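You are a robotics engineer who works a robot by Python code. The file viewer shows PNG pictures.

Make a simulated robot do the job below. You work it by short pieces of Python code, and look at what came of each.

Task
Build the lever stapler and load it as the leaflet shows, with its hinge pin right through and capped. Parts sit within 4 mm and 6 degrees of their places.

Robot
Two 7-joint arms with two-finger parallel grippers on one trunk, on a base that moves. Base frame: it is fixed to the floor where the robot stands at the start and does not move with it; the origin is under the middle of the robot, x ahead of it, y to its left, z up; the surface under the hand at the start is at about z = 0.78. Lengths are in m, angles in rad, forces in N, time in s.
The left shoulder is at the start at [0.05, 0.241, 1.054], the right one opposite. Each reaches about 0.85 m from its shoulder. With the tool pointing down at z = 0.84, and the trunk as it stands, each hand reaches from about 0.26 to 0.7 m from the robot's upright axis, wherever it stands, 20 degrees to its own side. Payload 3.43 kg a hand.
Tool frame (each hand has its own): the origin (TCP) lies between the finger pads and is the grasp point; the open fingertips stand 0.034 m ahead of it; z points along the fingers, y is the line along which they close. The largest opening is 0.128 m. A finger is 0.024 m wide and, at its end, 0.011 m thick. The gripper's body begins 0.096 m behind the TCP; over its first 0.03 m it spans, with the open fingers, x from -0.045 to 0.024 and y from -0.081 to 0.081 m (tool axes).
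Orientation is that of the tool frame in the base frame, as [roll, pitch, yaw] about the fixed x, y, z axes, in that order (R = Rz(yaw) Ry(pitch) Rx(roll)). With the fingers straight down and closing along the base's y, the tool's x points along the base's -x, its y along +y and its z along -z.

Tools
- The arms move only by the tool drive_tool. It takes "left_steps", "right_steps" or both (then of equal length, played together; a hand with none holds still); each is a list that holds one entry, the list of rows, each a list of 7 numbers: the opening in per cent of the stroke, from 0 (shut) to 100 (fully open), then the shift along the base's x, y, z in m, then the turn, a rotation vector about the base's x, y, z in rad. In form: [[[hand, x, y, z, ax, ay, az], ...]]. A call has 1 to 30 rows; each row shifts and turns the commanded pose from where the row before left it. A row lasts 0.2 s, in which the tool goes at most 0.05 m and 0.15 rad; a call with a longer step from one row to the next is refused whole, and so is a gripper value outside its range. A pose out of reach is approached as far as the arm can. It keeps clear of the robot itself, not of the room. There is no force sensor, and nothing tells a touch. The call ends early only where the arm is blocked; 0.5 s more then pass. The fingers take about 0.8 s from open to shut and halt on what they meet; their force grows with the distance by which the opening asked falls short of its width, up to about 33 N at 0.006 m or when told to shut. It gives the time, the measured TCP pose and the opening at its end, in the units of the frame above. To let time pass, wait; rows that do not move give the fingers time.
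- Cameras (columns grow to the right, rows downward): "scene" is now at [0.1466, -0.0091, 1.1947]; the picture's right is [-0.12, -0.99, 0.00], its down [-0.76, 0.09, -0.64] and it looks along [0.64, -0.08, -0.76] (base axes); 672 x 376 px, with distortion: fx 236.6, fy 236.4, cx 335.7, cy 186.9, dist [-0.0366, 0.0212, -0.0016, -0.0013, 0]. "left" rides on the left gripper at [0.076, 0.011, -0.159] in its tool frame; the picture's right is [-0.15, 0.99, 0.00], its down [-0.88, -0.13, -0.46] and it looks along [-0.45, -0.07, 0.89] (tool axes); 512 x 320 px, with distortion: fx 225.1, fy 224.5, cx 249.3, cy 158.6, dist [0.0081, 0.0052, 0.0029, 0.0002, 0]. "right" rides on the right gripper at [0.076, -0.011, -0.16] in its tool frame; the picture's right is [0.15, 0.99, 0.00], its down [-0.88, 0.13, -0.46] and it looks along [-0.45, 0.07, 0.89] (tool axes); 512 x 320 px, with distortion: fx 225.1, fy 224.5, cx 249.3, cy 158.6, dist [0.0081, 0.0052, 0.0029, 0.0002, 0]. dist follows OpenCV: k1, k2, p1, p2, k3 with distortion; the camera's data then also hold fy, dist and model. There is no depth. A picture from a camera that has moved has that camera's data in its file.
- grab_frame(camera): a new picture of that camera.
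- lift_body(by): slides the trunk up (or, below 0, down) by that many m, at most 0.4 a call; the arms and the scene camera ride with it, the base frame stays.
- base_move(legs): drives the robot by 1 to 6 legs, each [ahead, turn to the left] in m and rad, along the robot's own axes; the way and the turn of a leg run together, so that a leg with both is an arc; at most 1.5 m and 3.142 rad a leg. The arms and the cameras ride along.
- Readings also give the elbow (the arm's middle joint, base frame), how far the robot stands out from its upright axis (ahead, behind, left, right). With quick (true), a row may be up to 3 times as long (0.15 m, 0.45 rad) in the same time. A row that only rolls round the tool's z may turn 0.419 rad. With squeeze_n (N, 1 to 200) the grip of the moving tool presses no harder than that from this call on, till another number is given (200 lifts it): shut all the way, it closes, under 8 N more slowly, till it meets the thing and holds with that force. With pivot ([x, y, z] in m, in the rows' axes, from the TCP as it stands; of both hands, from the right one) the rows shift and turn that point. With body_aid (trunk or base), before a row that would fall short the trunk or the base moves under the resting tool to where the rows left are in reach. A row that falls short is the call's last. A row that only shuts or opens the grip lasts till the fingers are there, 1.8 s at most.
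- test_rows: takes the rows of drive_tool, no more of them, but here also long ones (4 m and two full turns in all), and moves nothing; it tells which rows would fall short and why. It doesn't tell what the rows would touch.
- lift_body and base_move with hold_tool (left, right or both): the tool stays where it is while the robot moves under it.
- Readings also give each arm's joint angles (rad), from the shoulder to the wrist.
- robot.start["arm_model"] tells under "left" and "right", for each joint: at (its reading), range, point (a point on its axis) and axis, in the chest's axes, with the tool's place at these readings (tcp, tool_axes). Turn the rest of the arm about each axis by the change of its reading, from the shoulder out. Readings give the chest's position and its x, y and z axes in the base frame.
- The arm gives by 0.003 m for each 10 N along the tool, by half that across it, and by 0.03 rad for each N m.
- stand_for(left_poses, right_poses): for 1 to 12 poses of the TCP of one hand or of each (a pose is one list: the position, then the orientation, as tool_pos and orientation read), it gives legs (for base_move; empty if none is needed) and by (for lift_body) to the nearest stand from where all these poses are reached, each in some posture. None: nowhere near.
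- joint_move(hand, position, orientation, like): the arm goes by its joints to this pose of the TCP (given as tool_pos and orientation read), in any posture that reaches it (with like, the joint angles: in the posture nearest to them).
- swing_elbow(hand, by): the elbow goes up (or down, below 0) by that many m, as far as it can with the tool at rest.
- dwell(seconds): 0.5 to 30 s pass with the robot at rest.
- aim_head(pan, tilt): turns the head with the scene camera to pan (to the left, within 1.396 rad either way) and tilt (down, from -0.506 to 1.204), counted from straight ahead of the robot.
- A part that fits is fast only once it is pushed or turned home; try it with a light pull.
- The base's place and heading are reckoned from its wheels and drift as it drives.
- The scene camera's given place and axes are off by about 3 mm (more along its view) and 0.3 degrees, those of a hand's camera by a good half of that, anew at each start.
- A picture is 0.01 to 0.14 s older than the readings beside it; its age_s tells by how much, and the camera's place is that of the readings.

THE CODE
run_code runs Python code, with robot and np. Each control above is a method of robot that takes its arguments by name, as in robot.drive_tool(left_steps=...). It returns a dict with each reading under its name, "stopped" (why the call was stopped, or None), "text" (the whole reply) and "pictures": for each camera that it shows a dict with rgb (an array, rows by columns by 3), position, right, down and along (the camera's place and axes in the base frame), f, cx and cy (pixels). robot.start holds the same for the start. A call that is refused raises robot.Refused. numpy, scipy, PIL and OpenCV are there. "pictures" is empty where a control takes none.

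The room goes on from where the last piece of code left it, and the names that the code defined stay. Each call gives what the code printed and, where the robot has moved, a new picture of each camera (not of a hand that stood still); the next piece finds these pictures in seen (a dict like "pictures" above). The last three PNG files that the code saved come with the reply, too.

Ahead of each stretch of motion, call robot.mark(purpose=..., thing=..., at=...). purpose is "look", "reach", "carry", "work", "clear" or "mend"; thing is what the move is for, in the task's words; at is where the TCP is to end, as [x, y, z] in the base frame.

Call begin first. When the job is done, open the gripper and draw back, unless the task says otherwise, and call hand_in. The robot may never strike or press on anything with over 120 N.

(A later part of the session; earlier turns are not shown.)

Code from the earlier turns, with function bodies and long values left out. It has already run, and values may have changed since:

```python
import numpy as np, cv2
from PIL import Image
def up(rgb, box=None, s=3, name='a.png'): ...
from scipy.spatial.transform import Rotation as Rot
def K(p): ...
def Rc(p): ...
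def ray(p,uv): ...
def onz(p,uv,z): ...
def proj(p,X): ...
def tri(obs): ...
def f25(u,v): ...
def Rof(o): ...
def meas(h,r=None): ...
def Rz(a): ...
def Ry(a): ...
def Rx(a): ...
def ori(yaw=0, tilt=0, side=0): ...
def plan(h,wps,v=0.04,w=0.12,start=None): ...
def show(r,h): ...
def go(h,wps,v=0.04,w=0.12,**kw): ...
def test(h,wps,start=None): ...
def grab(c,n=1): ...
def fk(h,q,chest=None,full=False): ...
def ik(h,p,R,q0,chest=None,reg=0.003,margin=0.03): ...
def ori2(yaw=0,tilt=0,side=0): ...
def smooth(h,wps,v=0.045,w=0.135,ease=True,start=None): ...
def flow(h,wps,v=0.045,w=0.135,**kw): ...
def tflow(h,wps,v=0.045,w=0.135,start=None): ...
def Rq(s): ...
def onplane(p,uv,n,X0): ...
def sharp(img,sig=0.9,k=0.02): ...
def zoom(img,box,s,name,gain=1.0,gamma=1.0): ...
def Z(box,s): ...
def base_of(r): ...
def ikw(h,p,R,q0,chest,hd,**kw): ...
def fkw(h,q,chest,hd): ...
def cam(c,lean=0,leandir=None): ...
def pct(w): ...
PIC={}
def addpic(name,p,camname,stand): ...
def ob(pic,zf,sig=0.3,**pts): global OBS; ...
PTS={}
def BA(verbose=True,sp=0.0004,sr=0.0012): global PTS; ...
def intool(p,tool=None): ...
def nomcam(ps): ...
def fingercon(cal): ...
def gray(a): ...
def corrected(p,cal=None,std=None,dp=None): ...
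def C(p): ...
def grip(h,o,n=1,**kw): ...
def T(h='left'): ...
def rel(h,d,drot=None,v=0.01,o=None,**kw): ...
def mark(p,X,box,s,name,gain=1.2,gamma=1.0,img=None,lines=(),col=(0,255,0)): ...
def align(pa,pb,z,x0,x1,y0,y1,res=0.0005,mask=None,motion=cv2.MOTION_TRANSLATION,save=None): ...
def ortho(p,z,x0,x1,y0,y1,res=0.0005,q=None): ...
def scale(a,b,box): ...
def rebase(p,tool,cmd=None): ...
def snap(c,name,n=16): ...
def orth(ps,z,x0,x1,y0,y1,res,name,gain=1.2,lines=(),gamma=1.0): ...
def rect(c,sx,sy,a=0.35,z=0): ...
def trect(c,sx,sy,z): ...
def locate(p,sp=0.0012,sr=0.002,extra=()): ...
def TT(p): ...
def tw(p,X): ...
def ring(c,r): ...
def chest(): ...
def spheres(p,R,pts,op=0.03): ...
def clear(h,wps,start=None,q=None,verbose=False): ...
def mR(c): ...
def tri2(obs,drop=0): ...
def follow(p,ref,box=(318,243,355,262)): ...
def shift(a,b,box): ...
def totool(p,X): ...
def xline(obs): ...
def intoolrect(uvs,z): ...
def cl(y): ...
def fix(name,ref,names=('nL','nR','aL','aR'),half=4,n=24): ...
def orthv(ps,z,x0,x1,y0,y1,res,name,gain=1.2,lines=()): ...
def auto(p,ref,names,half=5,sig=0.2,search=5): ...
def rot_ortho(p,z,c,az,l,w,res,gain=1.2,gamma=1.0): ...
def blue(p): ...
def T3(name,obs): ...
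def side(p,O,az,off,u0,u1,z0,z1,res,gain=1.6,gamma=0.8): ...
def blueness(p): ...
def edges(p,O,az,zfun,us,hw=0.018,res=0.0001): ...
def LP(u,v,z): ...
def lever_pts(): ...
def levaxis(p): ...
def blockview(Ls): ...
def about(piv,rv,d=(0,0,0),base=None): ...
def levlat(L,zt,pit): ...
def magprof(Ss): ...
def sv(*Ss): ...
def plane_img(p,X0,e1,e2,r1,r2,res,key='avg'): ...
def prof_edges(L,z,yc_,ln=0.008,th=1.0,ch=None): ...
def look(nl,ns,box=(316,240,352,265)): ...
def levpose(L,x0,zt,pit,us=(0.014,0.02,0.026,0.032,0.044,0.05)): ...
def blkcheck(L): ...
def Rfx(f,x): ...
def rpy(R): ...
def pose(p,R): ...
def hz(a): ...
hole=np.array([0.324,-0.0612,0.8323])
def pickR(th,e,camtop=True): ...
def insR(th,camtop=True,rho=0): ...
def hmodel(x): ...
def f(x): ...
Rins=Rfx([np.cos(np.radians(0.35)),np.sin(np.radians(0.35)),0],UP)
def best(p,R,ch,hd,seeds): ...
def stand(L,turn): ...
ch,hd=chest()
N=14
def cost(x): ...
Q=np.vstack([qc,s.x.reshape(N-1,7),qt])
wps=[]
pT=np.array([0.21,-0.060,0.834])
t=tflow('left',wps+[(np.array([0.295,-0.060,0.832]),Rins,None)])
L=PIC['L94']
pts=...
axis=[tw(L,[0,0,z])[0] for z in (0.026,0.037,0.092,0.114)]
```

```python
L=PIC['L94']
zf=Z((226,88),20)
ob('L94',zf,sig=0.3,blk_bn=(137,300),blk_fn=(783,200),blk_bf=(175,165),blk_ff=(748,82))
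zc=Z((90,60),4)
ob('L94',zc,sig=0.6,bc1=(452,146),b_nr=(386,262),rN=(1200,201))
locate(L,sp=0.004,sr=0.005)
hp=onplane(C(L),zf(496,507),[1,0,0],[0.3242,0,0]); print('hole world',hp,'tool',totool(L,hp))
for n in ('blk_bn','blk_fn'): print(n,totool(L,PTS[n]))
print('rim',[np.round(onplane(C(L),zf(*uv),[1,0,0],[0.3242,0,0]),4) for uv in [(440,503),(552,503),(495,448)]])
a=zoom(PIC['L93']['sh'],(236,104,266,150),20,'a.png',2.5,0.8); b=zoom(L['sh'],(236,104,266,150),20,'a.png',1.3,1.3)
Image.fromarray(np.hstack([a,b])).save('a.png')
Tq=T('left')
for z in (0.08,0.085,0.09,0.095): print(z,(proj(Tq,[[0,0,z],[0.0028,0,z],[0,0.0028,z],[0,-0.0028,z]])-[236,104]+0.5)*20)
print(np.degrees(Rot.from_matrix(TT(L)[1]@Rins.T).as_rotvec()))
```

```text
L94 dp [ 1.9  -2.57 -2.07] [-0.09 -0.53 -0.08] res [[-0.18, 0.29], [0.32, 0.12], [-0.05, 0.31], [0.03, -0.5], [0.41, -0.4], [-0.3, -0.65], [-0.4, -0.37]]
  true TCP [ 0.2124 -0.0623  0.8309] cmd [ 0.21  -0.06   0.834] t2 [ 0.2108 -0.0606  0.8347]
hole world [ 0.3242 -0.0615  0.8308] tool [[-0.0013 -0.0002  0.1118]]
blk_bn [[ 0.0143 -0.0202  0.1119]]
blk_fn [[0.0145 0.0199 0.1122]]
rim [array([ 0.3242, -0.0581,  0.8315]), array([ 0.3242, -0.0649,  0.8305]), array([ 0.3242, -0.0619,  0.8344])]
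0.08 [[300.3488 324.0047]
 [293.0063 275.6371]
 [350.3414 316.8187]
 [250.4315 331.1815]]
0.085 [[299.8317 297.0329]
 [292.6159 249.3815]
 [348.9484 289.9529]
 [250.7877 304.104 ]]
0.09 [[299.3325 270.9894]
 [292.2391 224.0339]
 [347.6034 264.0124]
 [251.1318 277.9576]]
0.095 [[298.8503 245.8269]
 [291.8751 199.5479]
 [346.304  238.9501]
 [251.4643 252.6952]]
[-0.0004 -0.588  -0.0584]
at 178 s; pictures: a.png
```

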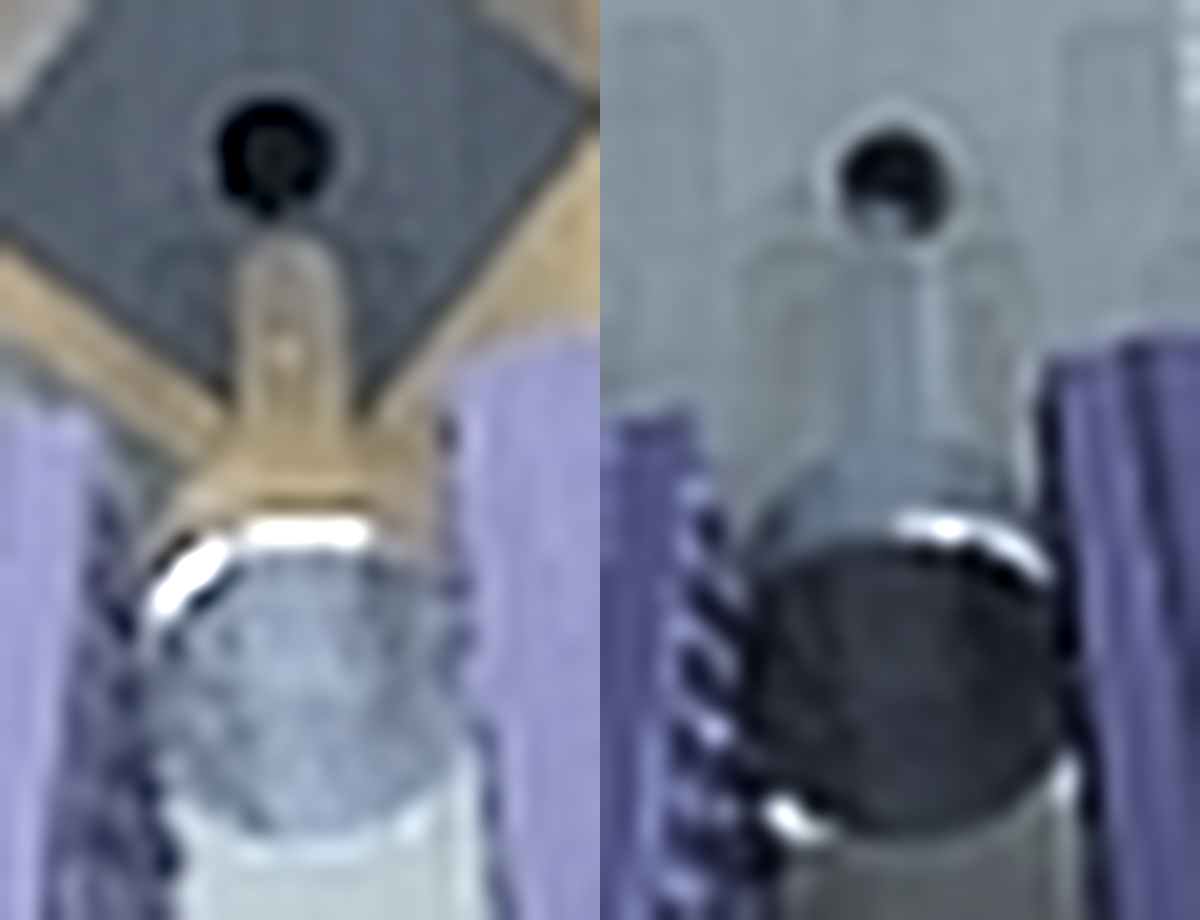

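```python
robot.mark(purpose='carry',thing='hinge pin',at=[0.229,-0.0602,0.8327])
r=rel('left',[0.019,-0.0002,-0.0013],v=0.007)
L=snap('left','L95',32); S=snap('scene','S42',32); S['sh']=sharp(S['avg'],0.55,0.03)
zoom(L['sh'],(226,88,276,150),20,'a.png',1.2,1.2)
zoom(S['sh'],(390,100,440,150),20,'b.png',1.2)
```

```text
left t 179.4 pos [ 0.2294 -0.0609  0.832 ] err(mm) [ 0.4 -0.7 -0.7] rot err(deg) [0.06 0.08 0.03] open 0.0147 stopped None
  joints [0.456, -0.187, -0.857, 1.344, -1.321, -1.499, -1.78] elbow [-0.0368, 0.2342, 0.7907] chest [-0.2911, 0.2031, 1.0552]
at 179 s; pictures: scene, left, a.png, b.png
```

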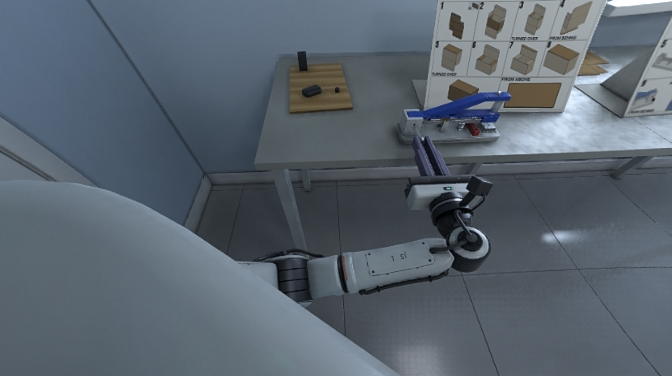

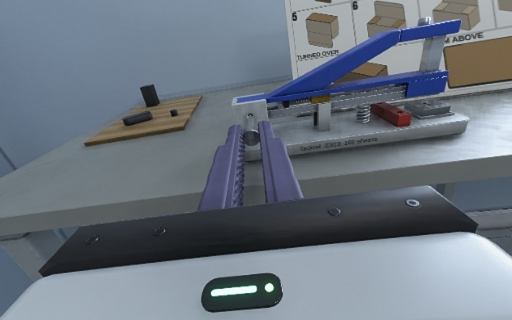

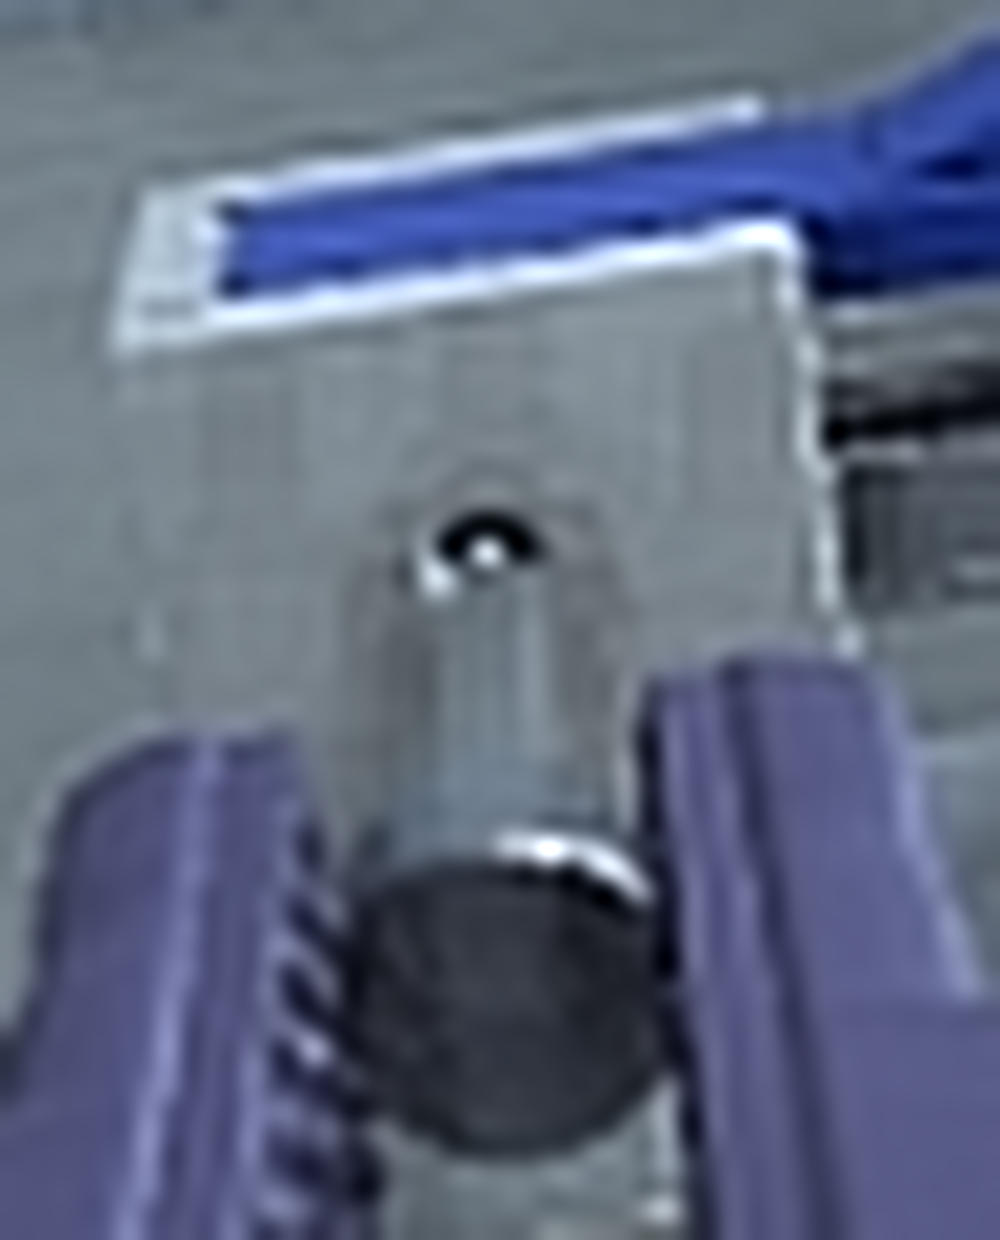

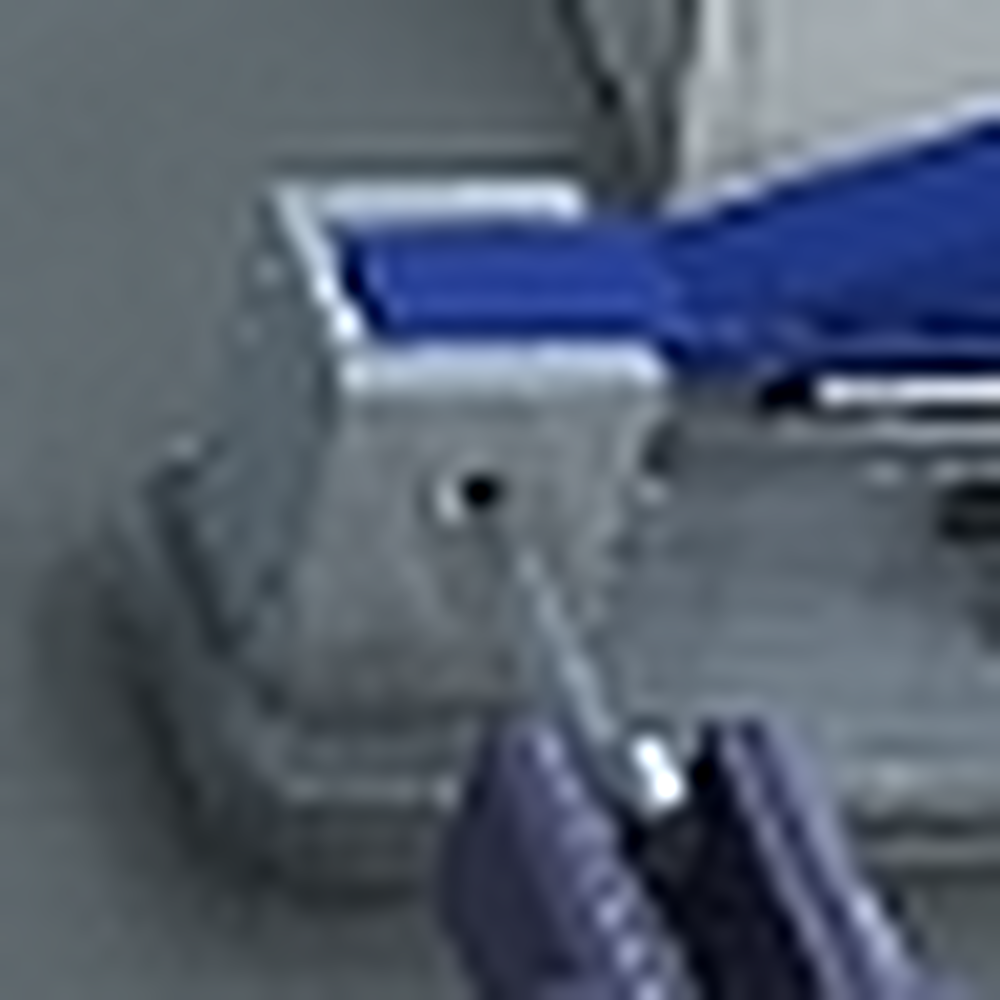

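```python
robot.mark(purpose='work',thing='hinge pin',at=[0.285,-0.060,0.8327])
r=rel('left',[0.022,0.0,0.0],v=0.005)
L=snap('left','L96',32); S=snap('scene','S43',32); S['sh']=sharp(S['avg'],0.55,0.03)
zoom(L['sh'],(222,88,282,150),16,'a.png',1.2,1.2)
zoom(S['sh'],(390,100,440,150),20,'b.png',1.2)
print(shift(PIC['S42']['avg'],S['avg'],(440,90,510,146)),shift(PIC['S42']['avg'],S['avg'],(285,45,360,115)))
```

```text
left t 180.9 pos [ 0.2496 -0.0596  0.8318] err(mm) [-1.4  0.6 -0.9] rot err(deg) [0.17 0.28 0.43] open 0.0147 stopped None
  joints [0.487, -0.175, -0.827, 1.311, -1.299, -1.468, -1.768] elbow [-0.0287, 0.2322, 0.795] chest [-0.2903, 0.2024, 1.0551]
[-0.3321 -0.1223] [0.0831 0.0699]
at 181 s; pictures: scene, left, a.png, b.png
```

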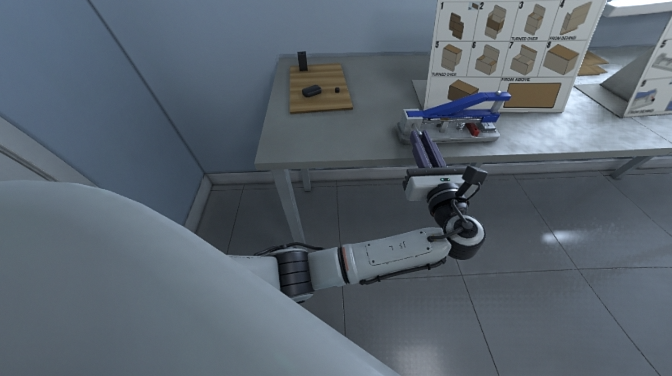

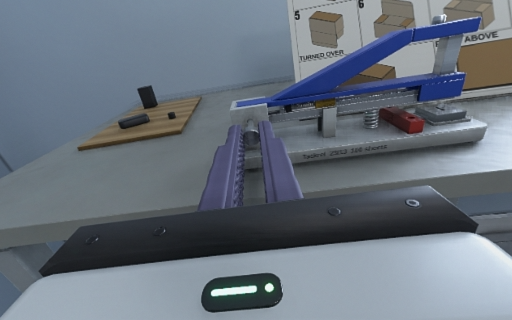

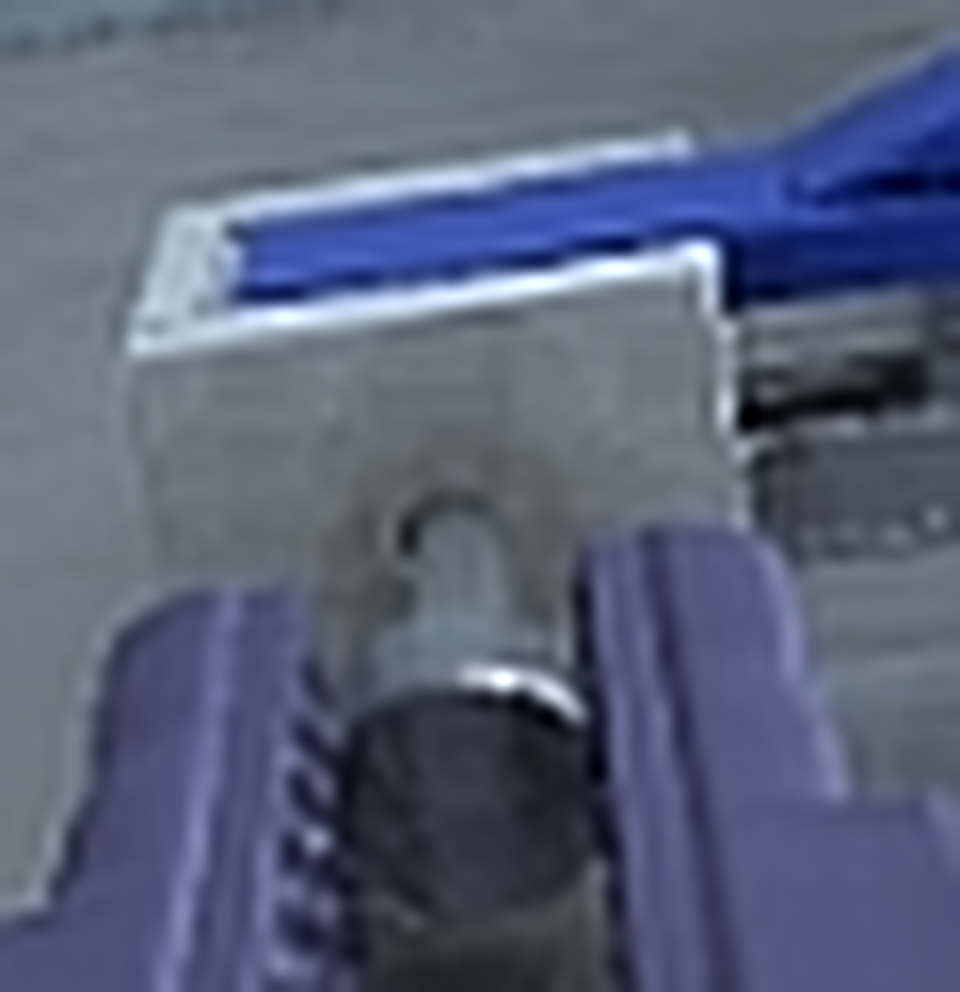

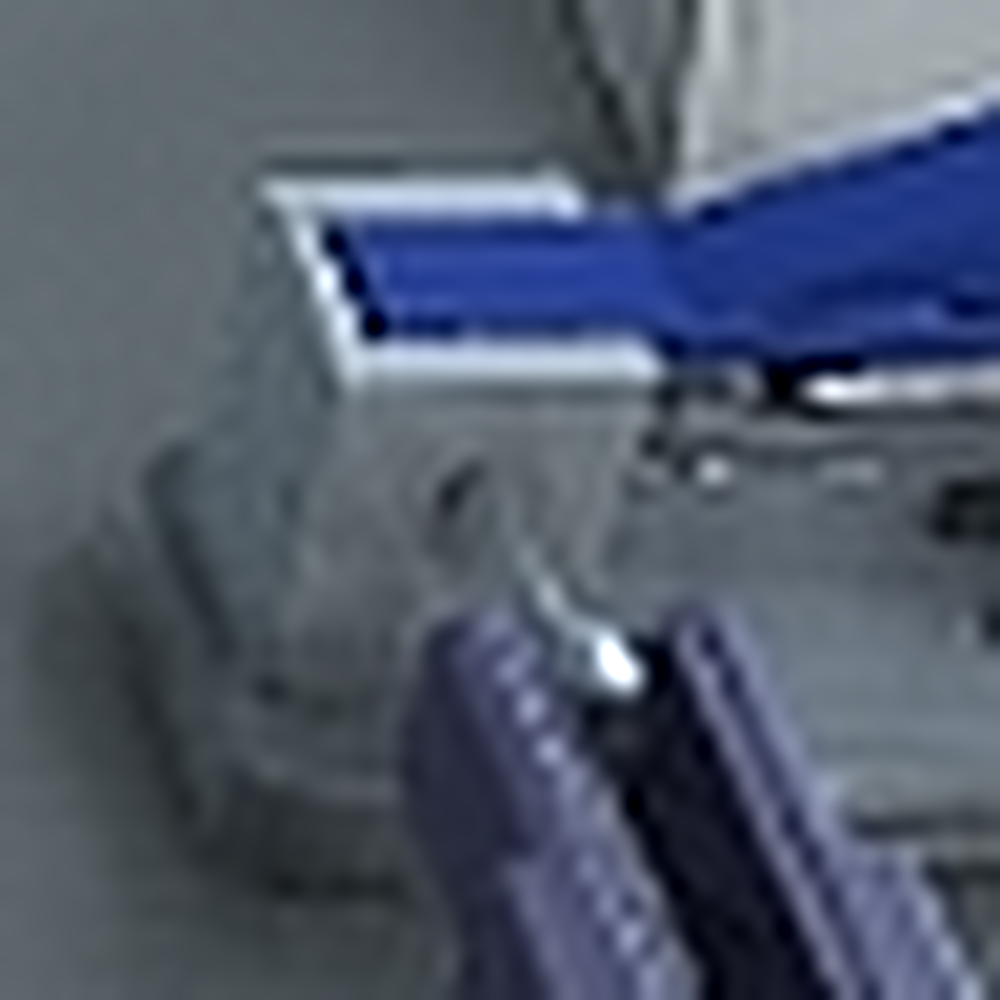

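```python
A,B=PIC['S42'],PIC['S43']
for n,bx in dict(block=(400,106,424,120),plate_end=(480,128,506,146),plate_mid=(450,134,480,146),red=(462,120,484,138),lever=(478,88,514,102),levmid=(440,94,476,110),nose=(478,110,503,122),board=(285,45,360,115),leaf=(440,10,580,70)).items():
    print(n,np.round(shift(A['avg'],B['avg'],bx),2))
bx=(392,84,522,150)
d=np.clip(128+4*(B['avg']-A['avg']),0,255)
zoom(d,bx,10,'a.png'); zoom(B['sh'],bx,10,'b.png',1.2)
zoom(PIC['L96']['sh'],(225,5,500,170),5,'c.png',1.15)
```

```text
block [-0.34 -0.3 ]
plate_end [-0.3   0.05]
plate_mid [-0.75 -0.01]
red [-0.18  0.06]
lever [-0.29 -0.2 ]
levmid [-0.4  -0.24]
nose [-0.33  0.05]
board [0.08 0.07]
leaf [-0.16  0.15]
at 181 s; pictures: a.png, b.png, c.png
```

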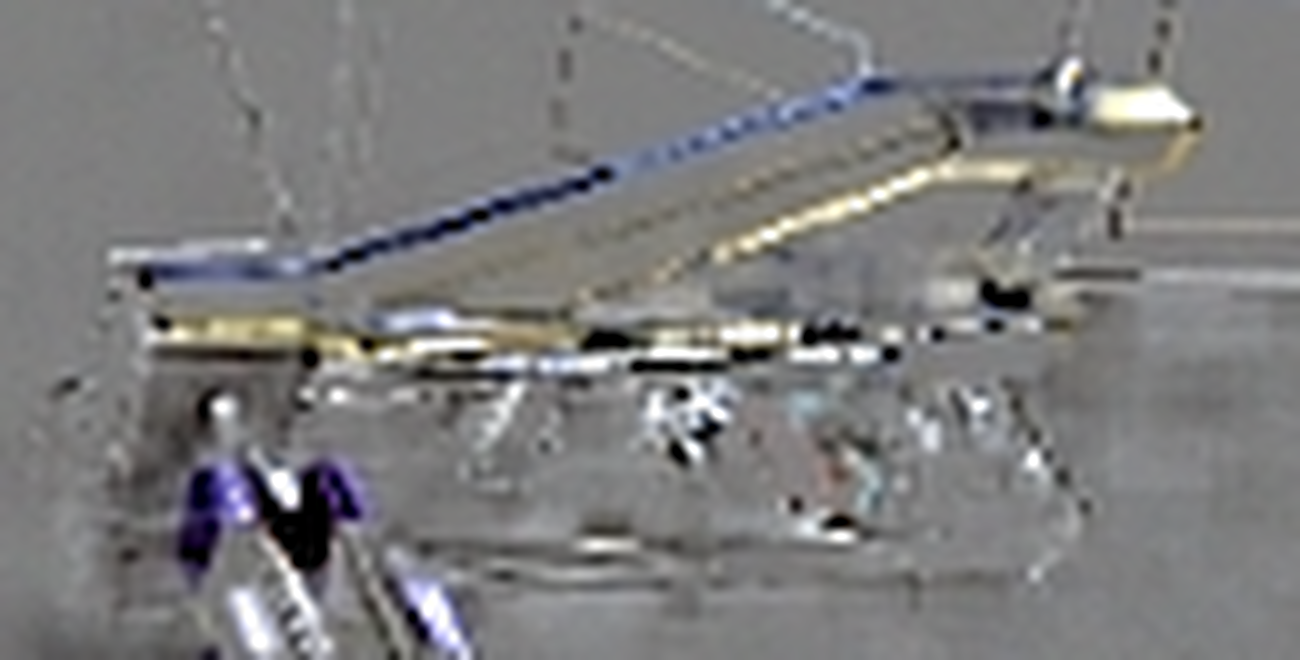

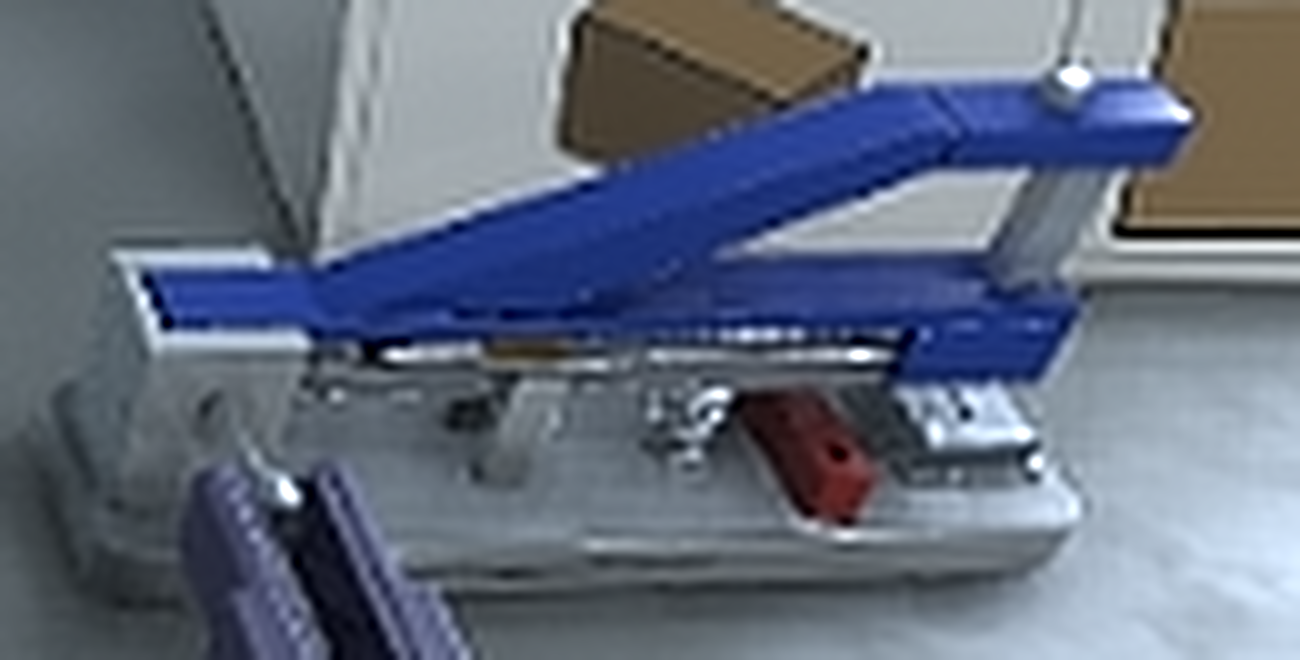

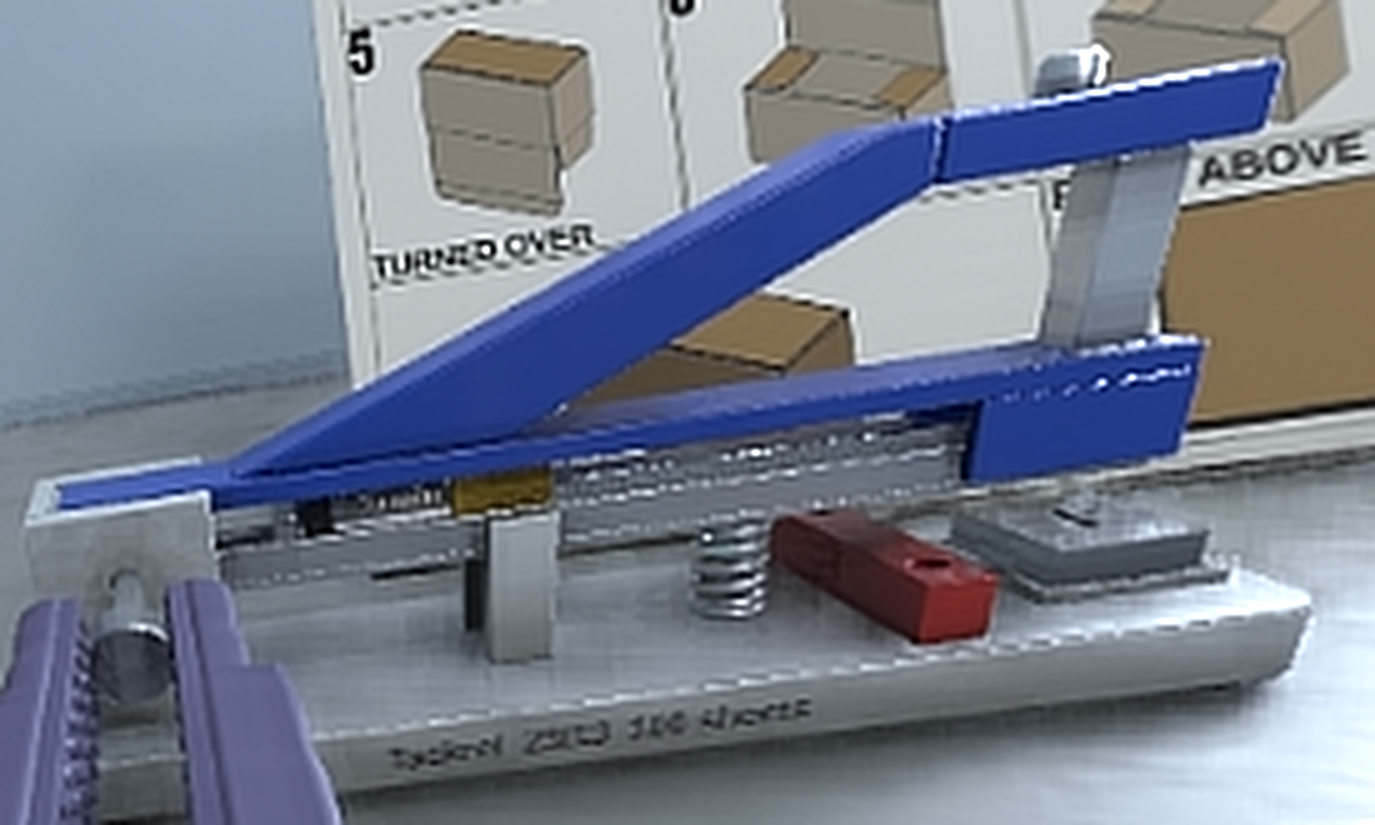

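```python
L5,L6=PIC['L95'],PIC['L96']
ob('L95',Z((226,88),20),sig=0.25,blk_bn=(112,355),blk_fn=(803,250),blk_bf=(143,188),blk_ff=(762,98))
ob('L96',Z((222,88),16),sig=0.25,blk_bn=(128,357),blk_fn=(718,270),blk_bf=(168,208),blk_ff=(688,132))
def xfer(src,dst,X,half=(5,5),name=None):
    # match a patch on plane x=const round X from src into dst
    res=0.0002; w=half[0]*1e-3; h_=half[1]*1e-3; s=0.005
    A=gray(plane_img(src,X,[0,-1,0],[0,0,-1],(-w,w),(-h_,h_),res)).astype(np.float32)
    B=gray(plane_img(dst,X,[0,-1,0],[0,0,-1],(-w-s,w+s),(-h_-s,h_+s),res)).astype(np.float32)
    m=cv2.matchTemplate(B,A,cv2.TM_CCOEFF_NORMED); i,j=np.unravel_index(m.argmax(),m.shape)
    d=np.array([0,-(j*res-s),-(i*res-s)]); return d,m[i,j]
L4=PIC['L94']
feat={'guide':onplane(C(L4),(225+570/6,15+660/6),[1,0,0],[0.332,0,0]),'redc':onplane(C(L4),(225+1015/6,15+615/6),[1,0,0],[0.319,0,0]),'text':onplane(C(L4),(225+620/6,15+745/6),[1,0,0],[0.309,0,0])}
print(feat)
for p in (L5,L6):
    p['dp']=L4['dp'].copy(); locate(p,sp=0.004,sr=0.005)
    ex=[]
    for k,X in feat.items():
        d,cc=xfer(L4,p,X,(10,7)); ex.append((X,proj(C(p),X+d)[0],0.25)); print(k,d*1000,cc)
    locate(p,sp=0.004,sr=0.005,extra=ex)
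    print('face in tool',totool(p,[0.3242,-0.0615,0.831]),'rot',np.degrees(Rot.from_matrix(TT(p)[1]@Rins.T).as_rotvec()))
ims=[np.clip(plane_img(p,[0.337,-0.03,0.86],[0,-1,0],[0,0,-1],(0,0.28),(0,0.06),0.0002,'sh')*1.3,0,255).astype(np.uint8) for p in (L4,L5,L6)]
im=np.vstack(ims).copy()
for x in range(0,im.shape[1],50): im[::6,x]=(255,255,0)
Image.fromarray(im).save('a.png')
```

```text
{'guide': array([ 0.332 , -0.1485,  0.7995]), 'redc': array([ 0.319 , -0.2338,  0.8011]), 'text': array([ 0.309 , -0.1523,  0.7883])}
L95 dp [ 0.54 -1.77 -0.91] [-0.27  0.18 -0.1 ] res [[-0.28, -0.02], [0.09, -0.13], [0.4, 0.41], [-0.18, -0.22]]
  true TCP [ 0.2299 -0.0623  0.8311] cmd [ 0.229  -0.0602  0.8327] t2 [ 0.2297 -0.0612  0.8319]
guide [ 0.  -1.  -0.4] 0.90270185
redc [ 0.  -2.  -0.2] 0.978715
text [ 0.  -1.2 -0.2] 0.9683171
L95 dp [ 2.95 -1.67 -1.64] [-0.14  0.09 -0.06] res [[-0.41, 0.03], [0.28, -0.21], [0.34, 0.44], [-0.0, -0.29], [-0.01, -0.1], [-0.06, -0.06], [-0.08, 0.21]]
  true TCP [ 0.2323 -0.0622  0.8304] cmd [ 0.229  -0.0602  0.8327] t2 [ 0.2297 -0.0612  0.8319]
face in tool [[ 0.0009 -0.0002  0.0919]] rot [-0.0582  0.1884 -0.0157]
L96 dp [-2.43 -3.27 -0.48] [-0.31  0.08  0.1 ] res [[-0.15, 0.06], [0.21, -0.14], [0.17, 0.36], [-0.22, -0.25]]
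  true TCP [ 0.248  -0.0632  0.8314] cmd [ 0.251  -0.0602  0.8327] t2 [ 0.2503 -0.0607  0.834 ]
guide [ 0.  -1.6 -1. ] 0.8764405
redc [ 0.  -3.2 -0.8] 0.96845883
text [ 0.  -1.6 -0.8] 0.96153706
L96 dp [ 1.13 -3.24 -1.55] [-0.22 -0.07  0.25] res [[-0.42, 0.15], [0.48, -0.17], [0.08, 0.39], [0.08, -0.32], [-0.12, -0.2], [-0.09, -0.05], [0.02, 0.21]]
  true TCP [ 0.2516 -0.0631  0.8303] cmd [ 0.251  -0.0602  0.8327] t2 [ 0.2503 -0.0607  0.834 ]
face in tool [[ 0.0008 -0.0005  0.0726]] rot [-0.0444  0.0973  0.5273]
at 181 s; pictures: a.png
```

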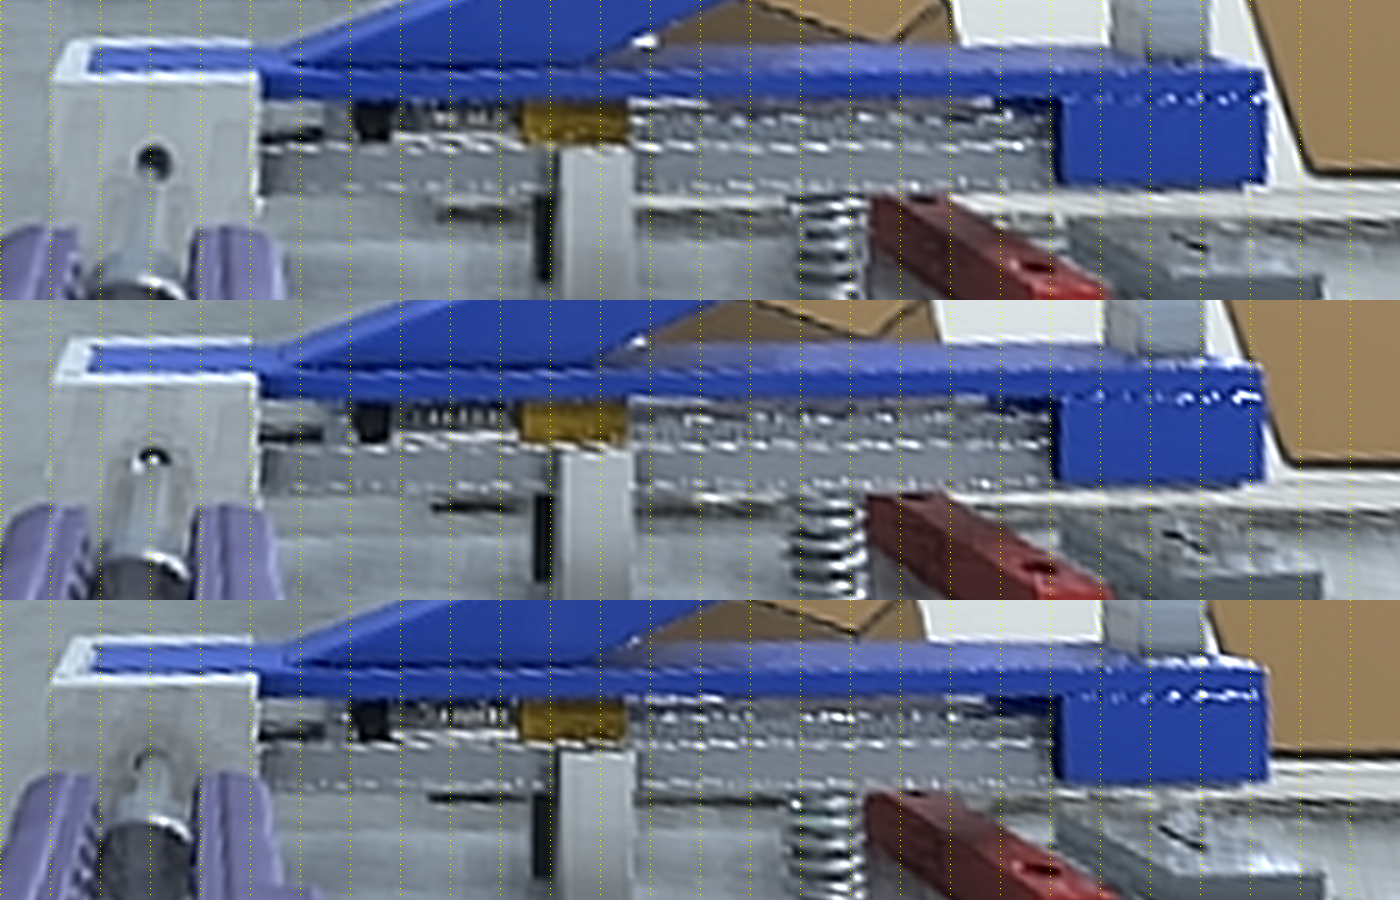

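```python
def pinlook(nl,ns,refS='S42',refL='L96'):
    L=snap('left',nl,32); S=snap('scene',ns,32); S['sh']=sharp(S['avg'],0.55,0.03)
    A=PIC[refS]
    for n,bx in dict(block=(400,106,424,118),plate_end=(480,128,506,146),red=(462,120,484,138),lever=(478,88,514,102),board=(285,45,360,115),leaf=(440,10,580,70)).items():
        print(n,np.round(shift(A['avg'],S['avg'],bx),2),end='; ')
    print()
    zoom(L['sh'],(216,88,288,156),14,'a.png',1.2,1.2); zoom(S['sh'],(392,84,522,150),10,'b.png',1.2)
    return L,S
r=rel('left',[0.007,0.0002,0.0005],v=0.004)
L,S=pinlook('L97','S44')
```

```text
left t 181.8 pos [ 0.2563 -0.0599  0.8331] err(mm) [-1.7  0.1 -0.1] rot err(deg) [0.15 0.16 0.14] open 0.0147 stopped None
  joints [0.496, -0.168, -0.819, 1.307, -1.292, -1.456, -1.766] elbow [-0.0221, 0.2333, 0.7967] chest [-0.2903, 0.2023, 1.0551]
Traceback (most recent call last):
  File "code201", line 11, in <module>
    L,S=pinlook('L97','S44')
        ~~~~~~~^^^^^^^^^^^^^
  File "code201", line 6, in pinlook
    print(n,np.round(shift(A['avg'],S['avg'],bx),2),end='; ')
                     ~~~~~^^^^^^^^^^^^^^^^^^^^^^
  File "code73", line 4, in shift
    w=np.eye(2,3,dtype=np.float32); cc,w=cv2.findTransformECC(hp(a),hp(b),w,cv2.MOTION_TRANSLATION,(3,100,1e-6),None,1); return w[:,2]
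                                         ~~~~~~~~~~~~~~~~~~~~^^^^^^^^^^^^^^^^^^^^^^^^^^^^^^^^^^^^^^^^^^^^^^^^^^^^^^^^^^
cv2.error: OpenCV(4.12.0) /io/opencv/modules/video/src/ecc.cpp:589: error: (-7:Iterations do not converge) The algorithm stopped before its convergence. The correlation is going to be minimized. Images may be uncorrelated or non-overlapped in function 'findTransformECC'
at 182 s; pictures: scene, left
```

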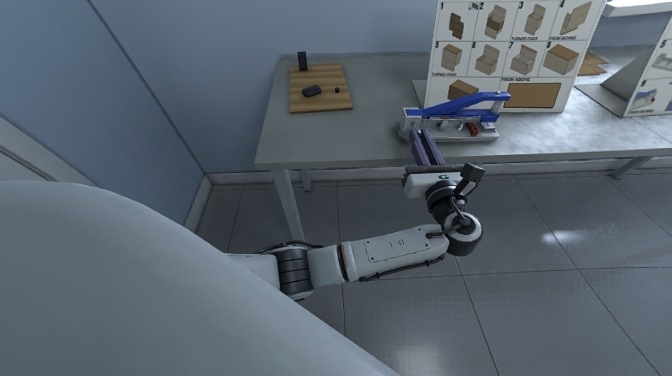

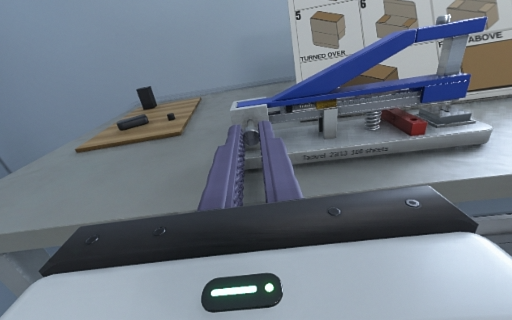

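```python
L,S=PIC['L97'],PIC['S44']
bx=(392,84,522,150)
a=zoom(PIC['S43']['sh'],bx,9,'b.png',1.2); b=zoom(S['sh'],bx,9,'b.png',1.2); Image.fromarray(np.vstack([a,b])).save('b.png')
a=zoom(PIC['L96']['sh'],(222,92,282,152),12,'a.png',1.2,1.2); b=zoom(L['sh'],(222,92,282,152),12,'a.png',1.2,1.2); Image.fromarray(np.hstack([a,b])).save('a.png')
zoom(L['sh'],(225,5,500,170),5,'c.png',1.15)
```

```text
at 182 s; pictures: b.png, a.png, c.png
```

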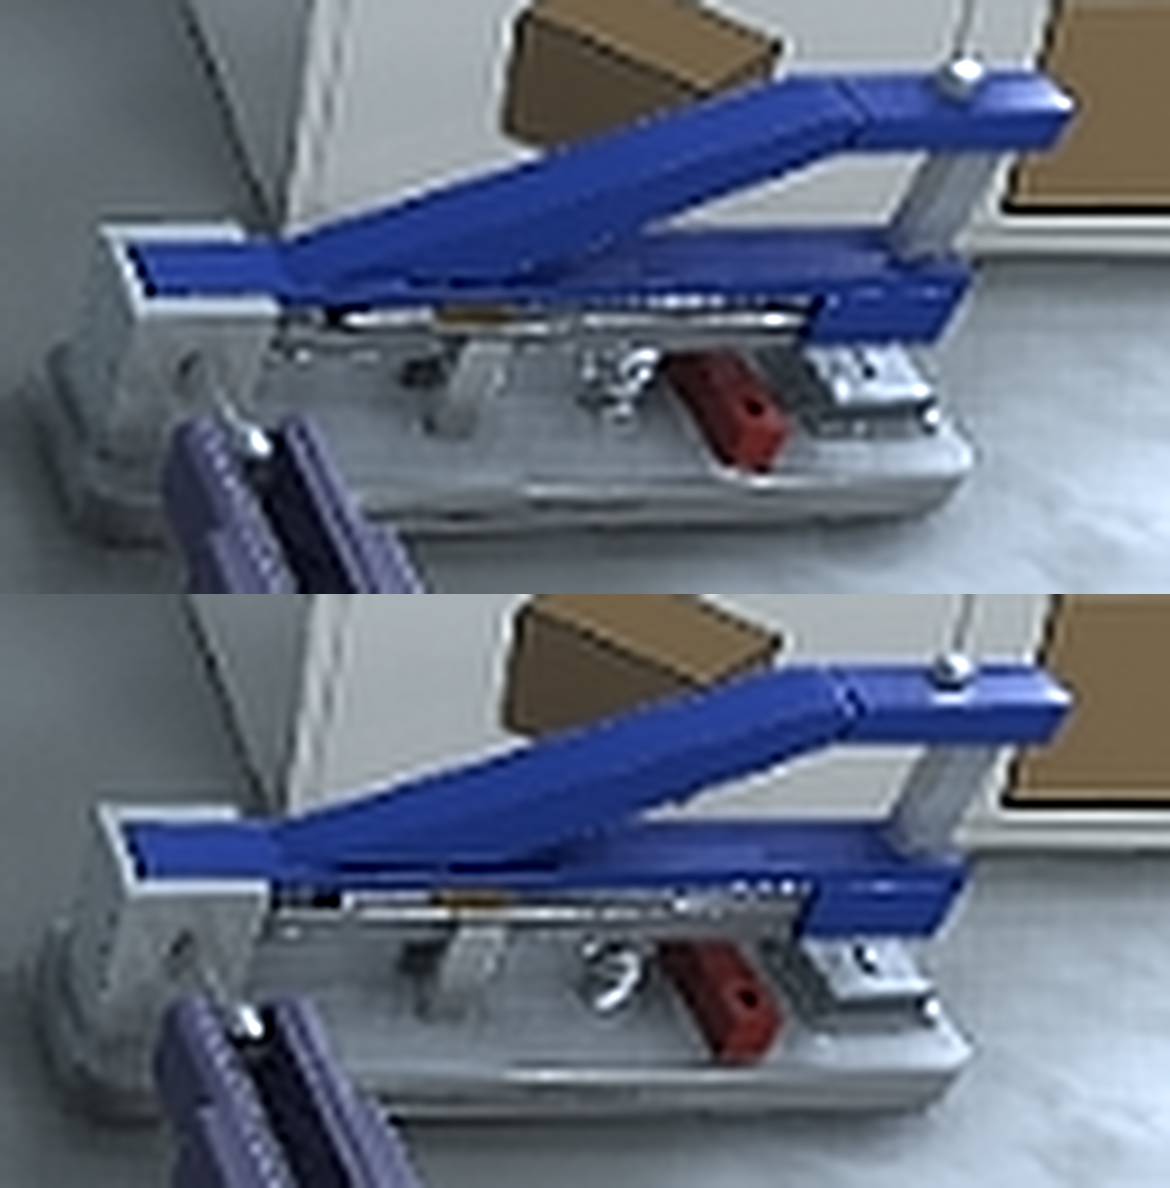

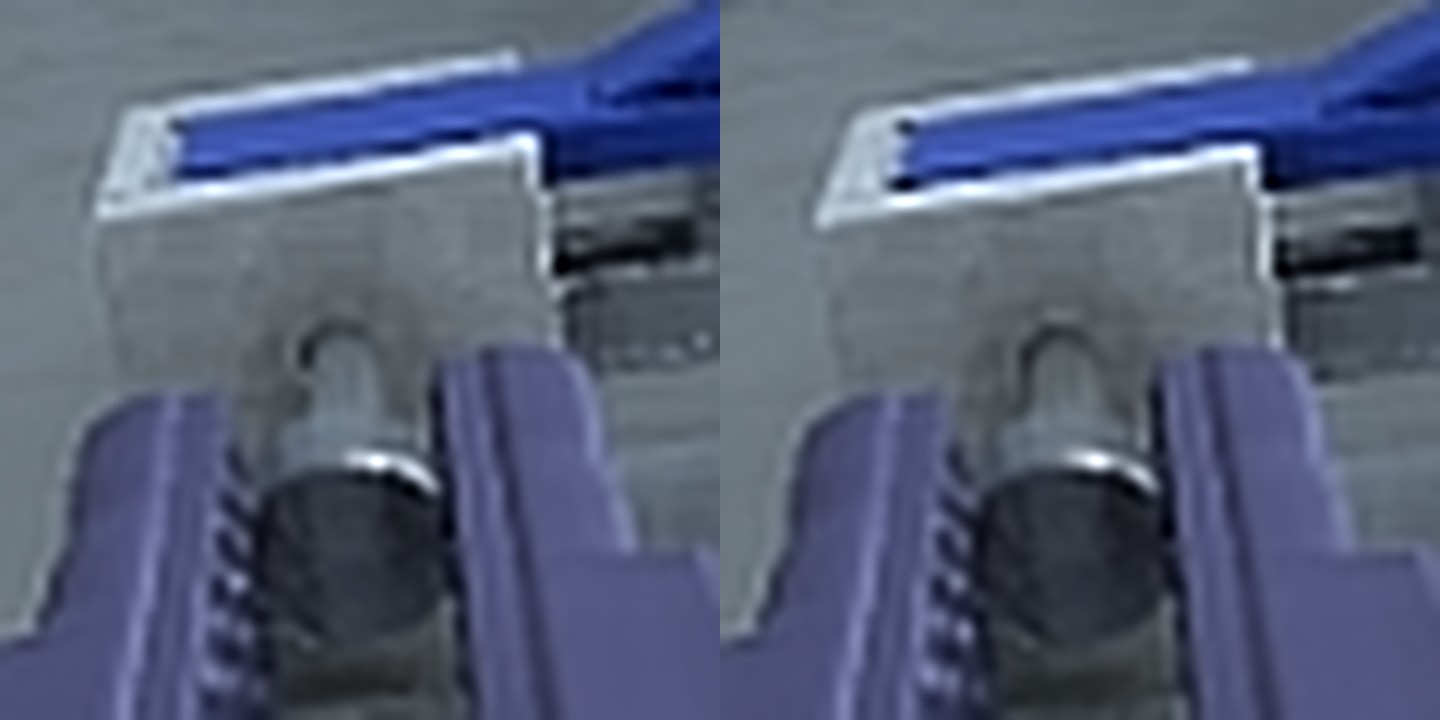

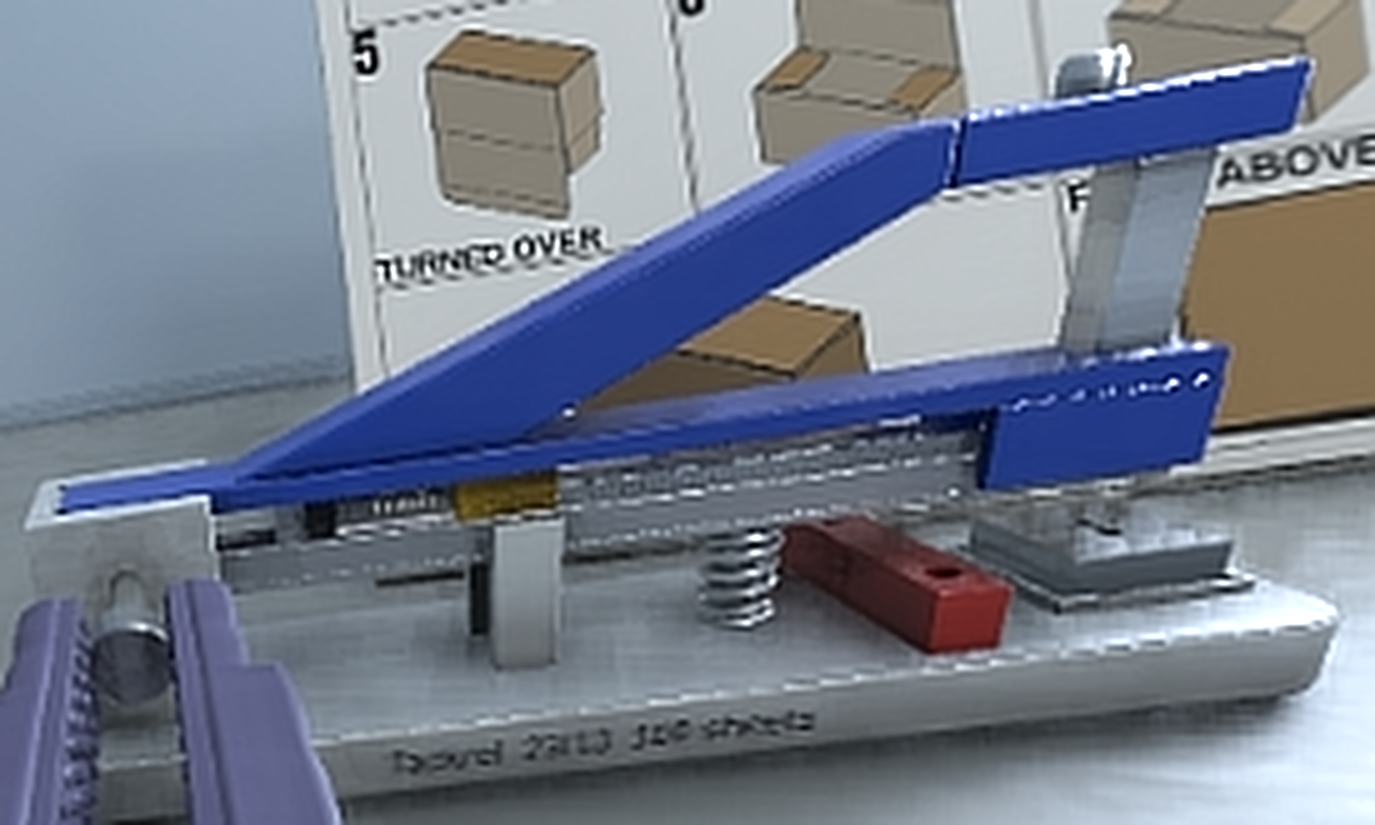

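```python
names=['R0','R1','S2','S3','L29','L30','L31','L32','L33','L34','L35','L36','L37','L38','L59','L60','L61','L62','L63','L64']
t=[]
for n in names:
    im=cv2.resize(np.clip(PIC[n]['avg']*1.25,0,255).astype(np.uint8),(384,240)).copy(); cv2.putText(im,n,(5,20),0,0.6,(255,255,0),2); t.append(im)
Image.fromarray(np.vstack([np.hstack(t[i:i+4]) for i in range(0,20,4)])).save('a.png')
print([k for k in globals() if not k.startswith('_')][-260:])
```

```text
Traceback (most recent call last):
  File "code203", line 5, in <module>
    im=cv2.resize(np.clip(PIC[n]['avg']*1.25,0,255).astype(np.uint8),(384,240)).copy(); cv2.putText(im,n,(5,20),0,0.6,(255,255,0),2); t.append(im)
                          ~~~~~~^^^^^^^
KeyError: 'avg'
at 182 s; pictures: none, as the robot has not moved
```

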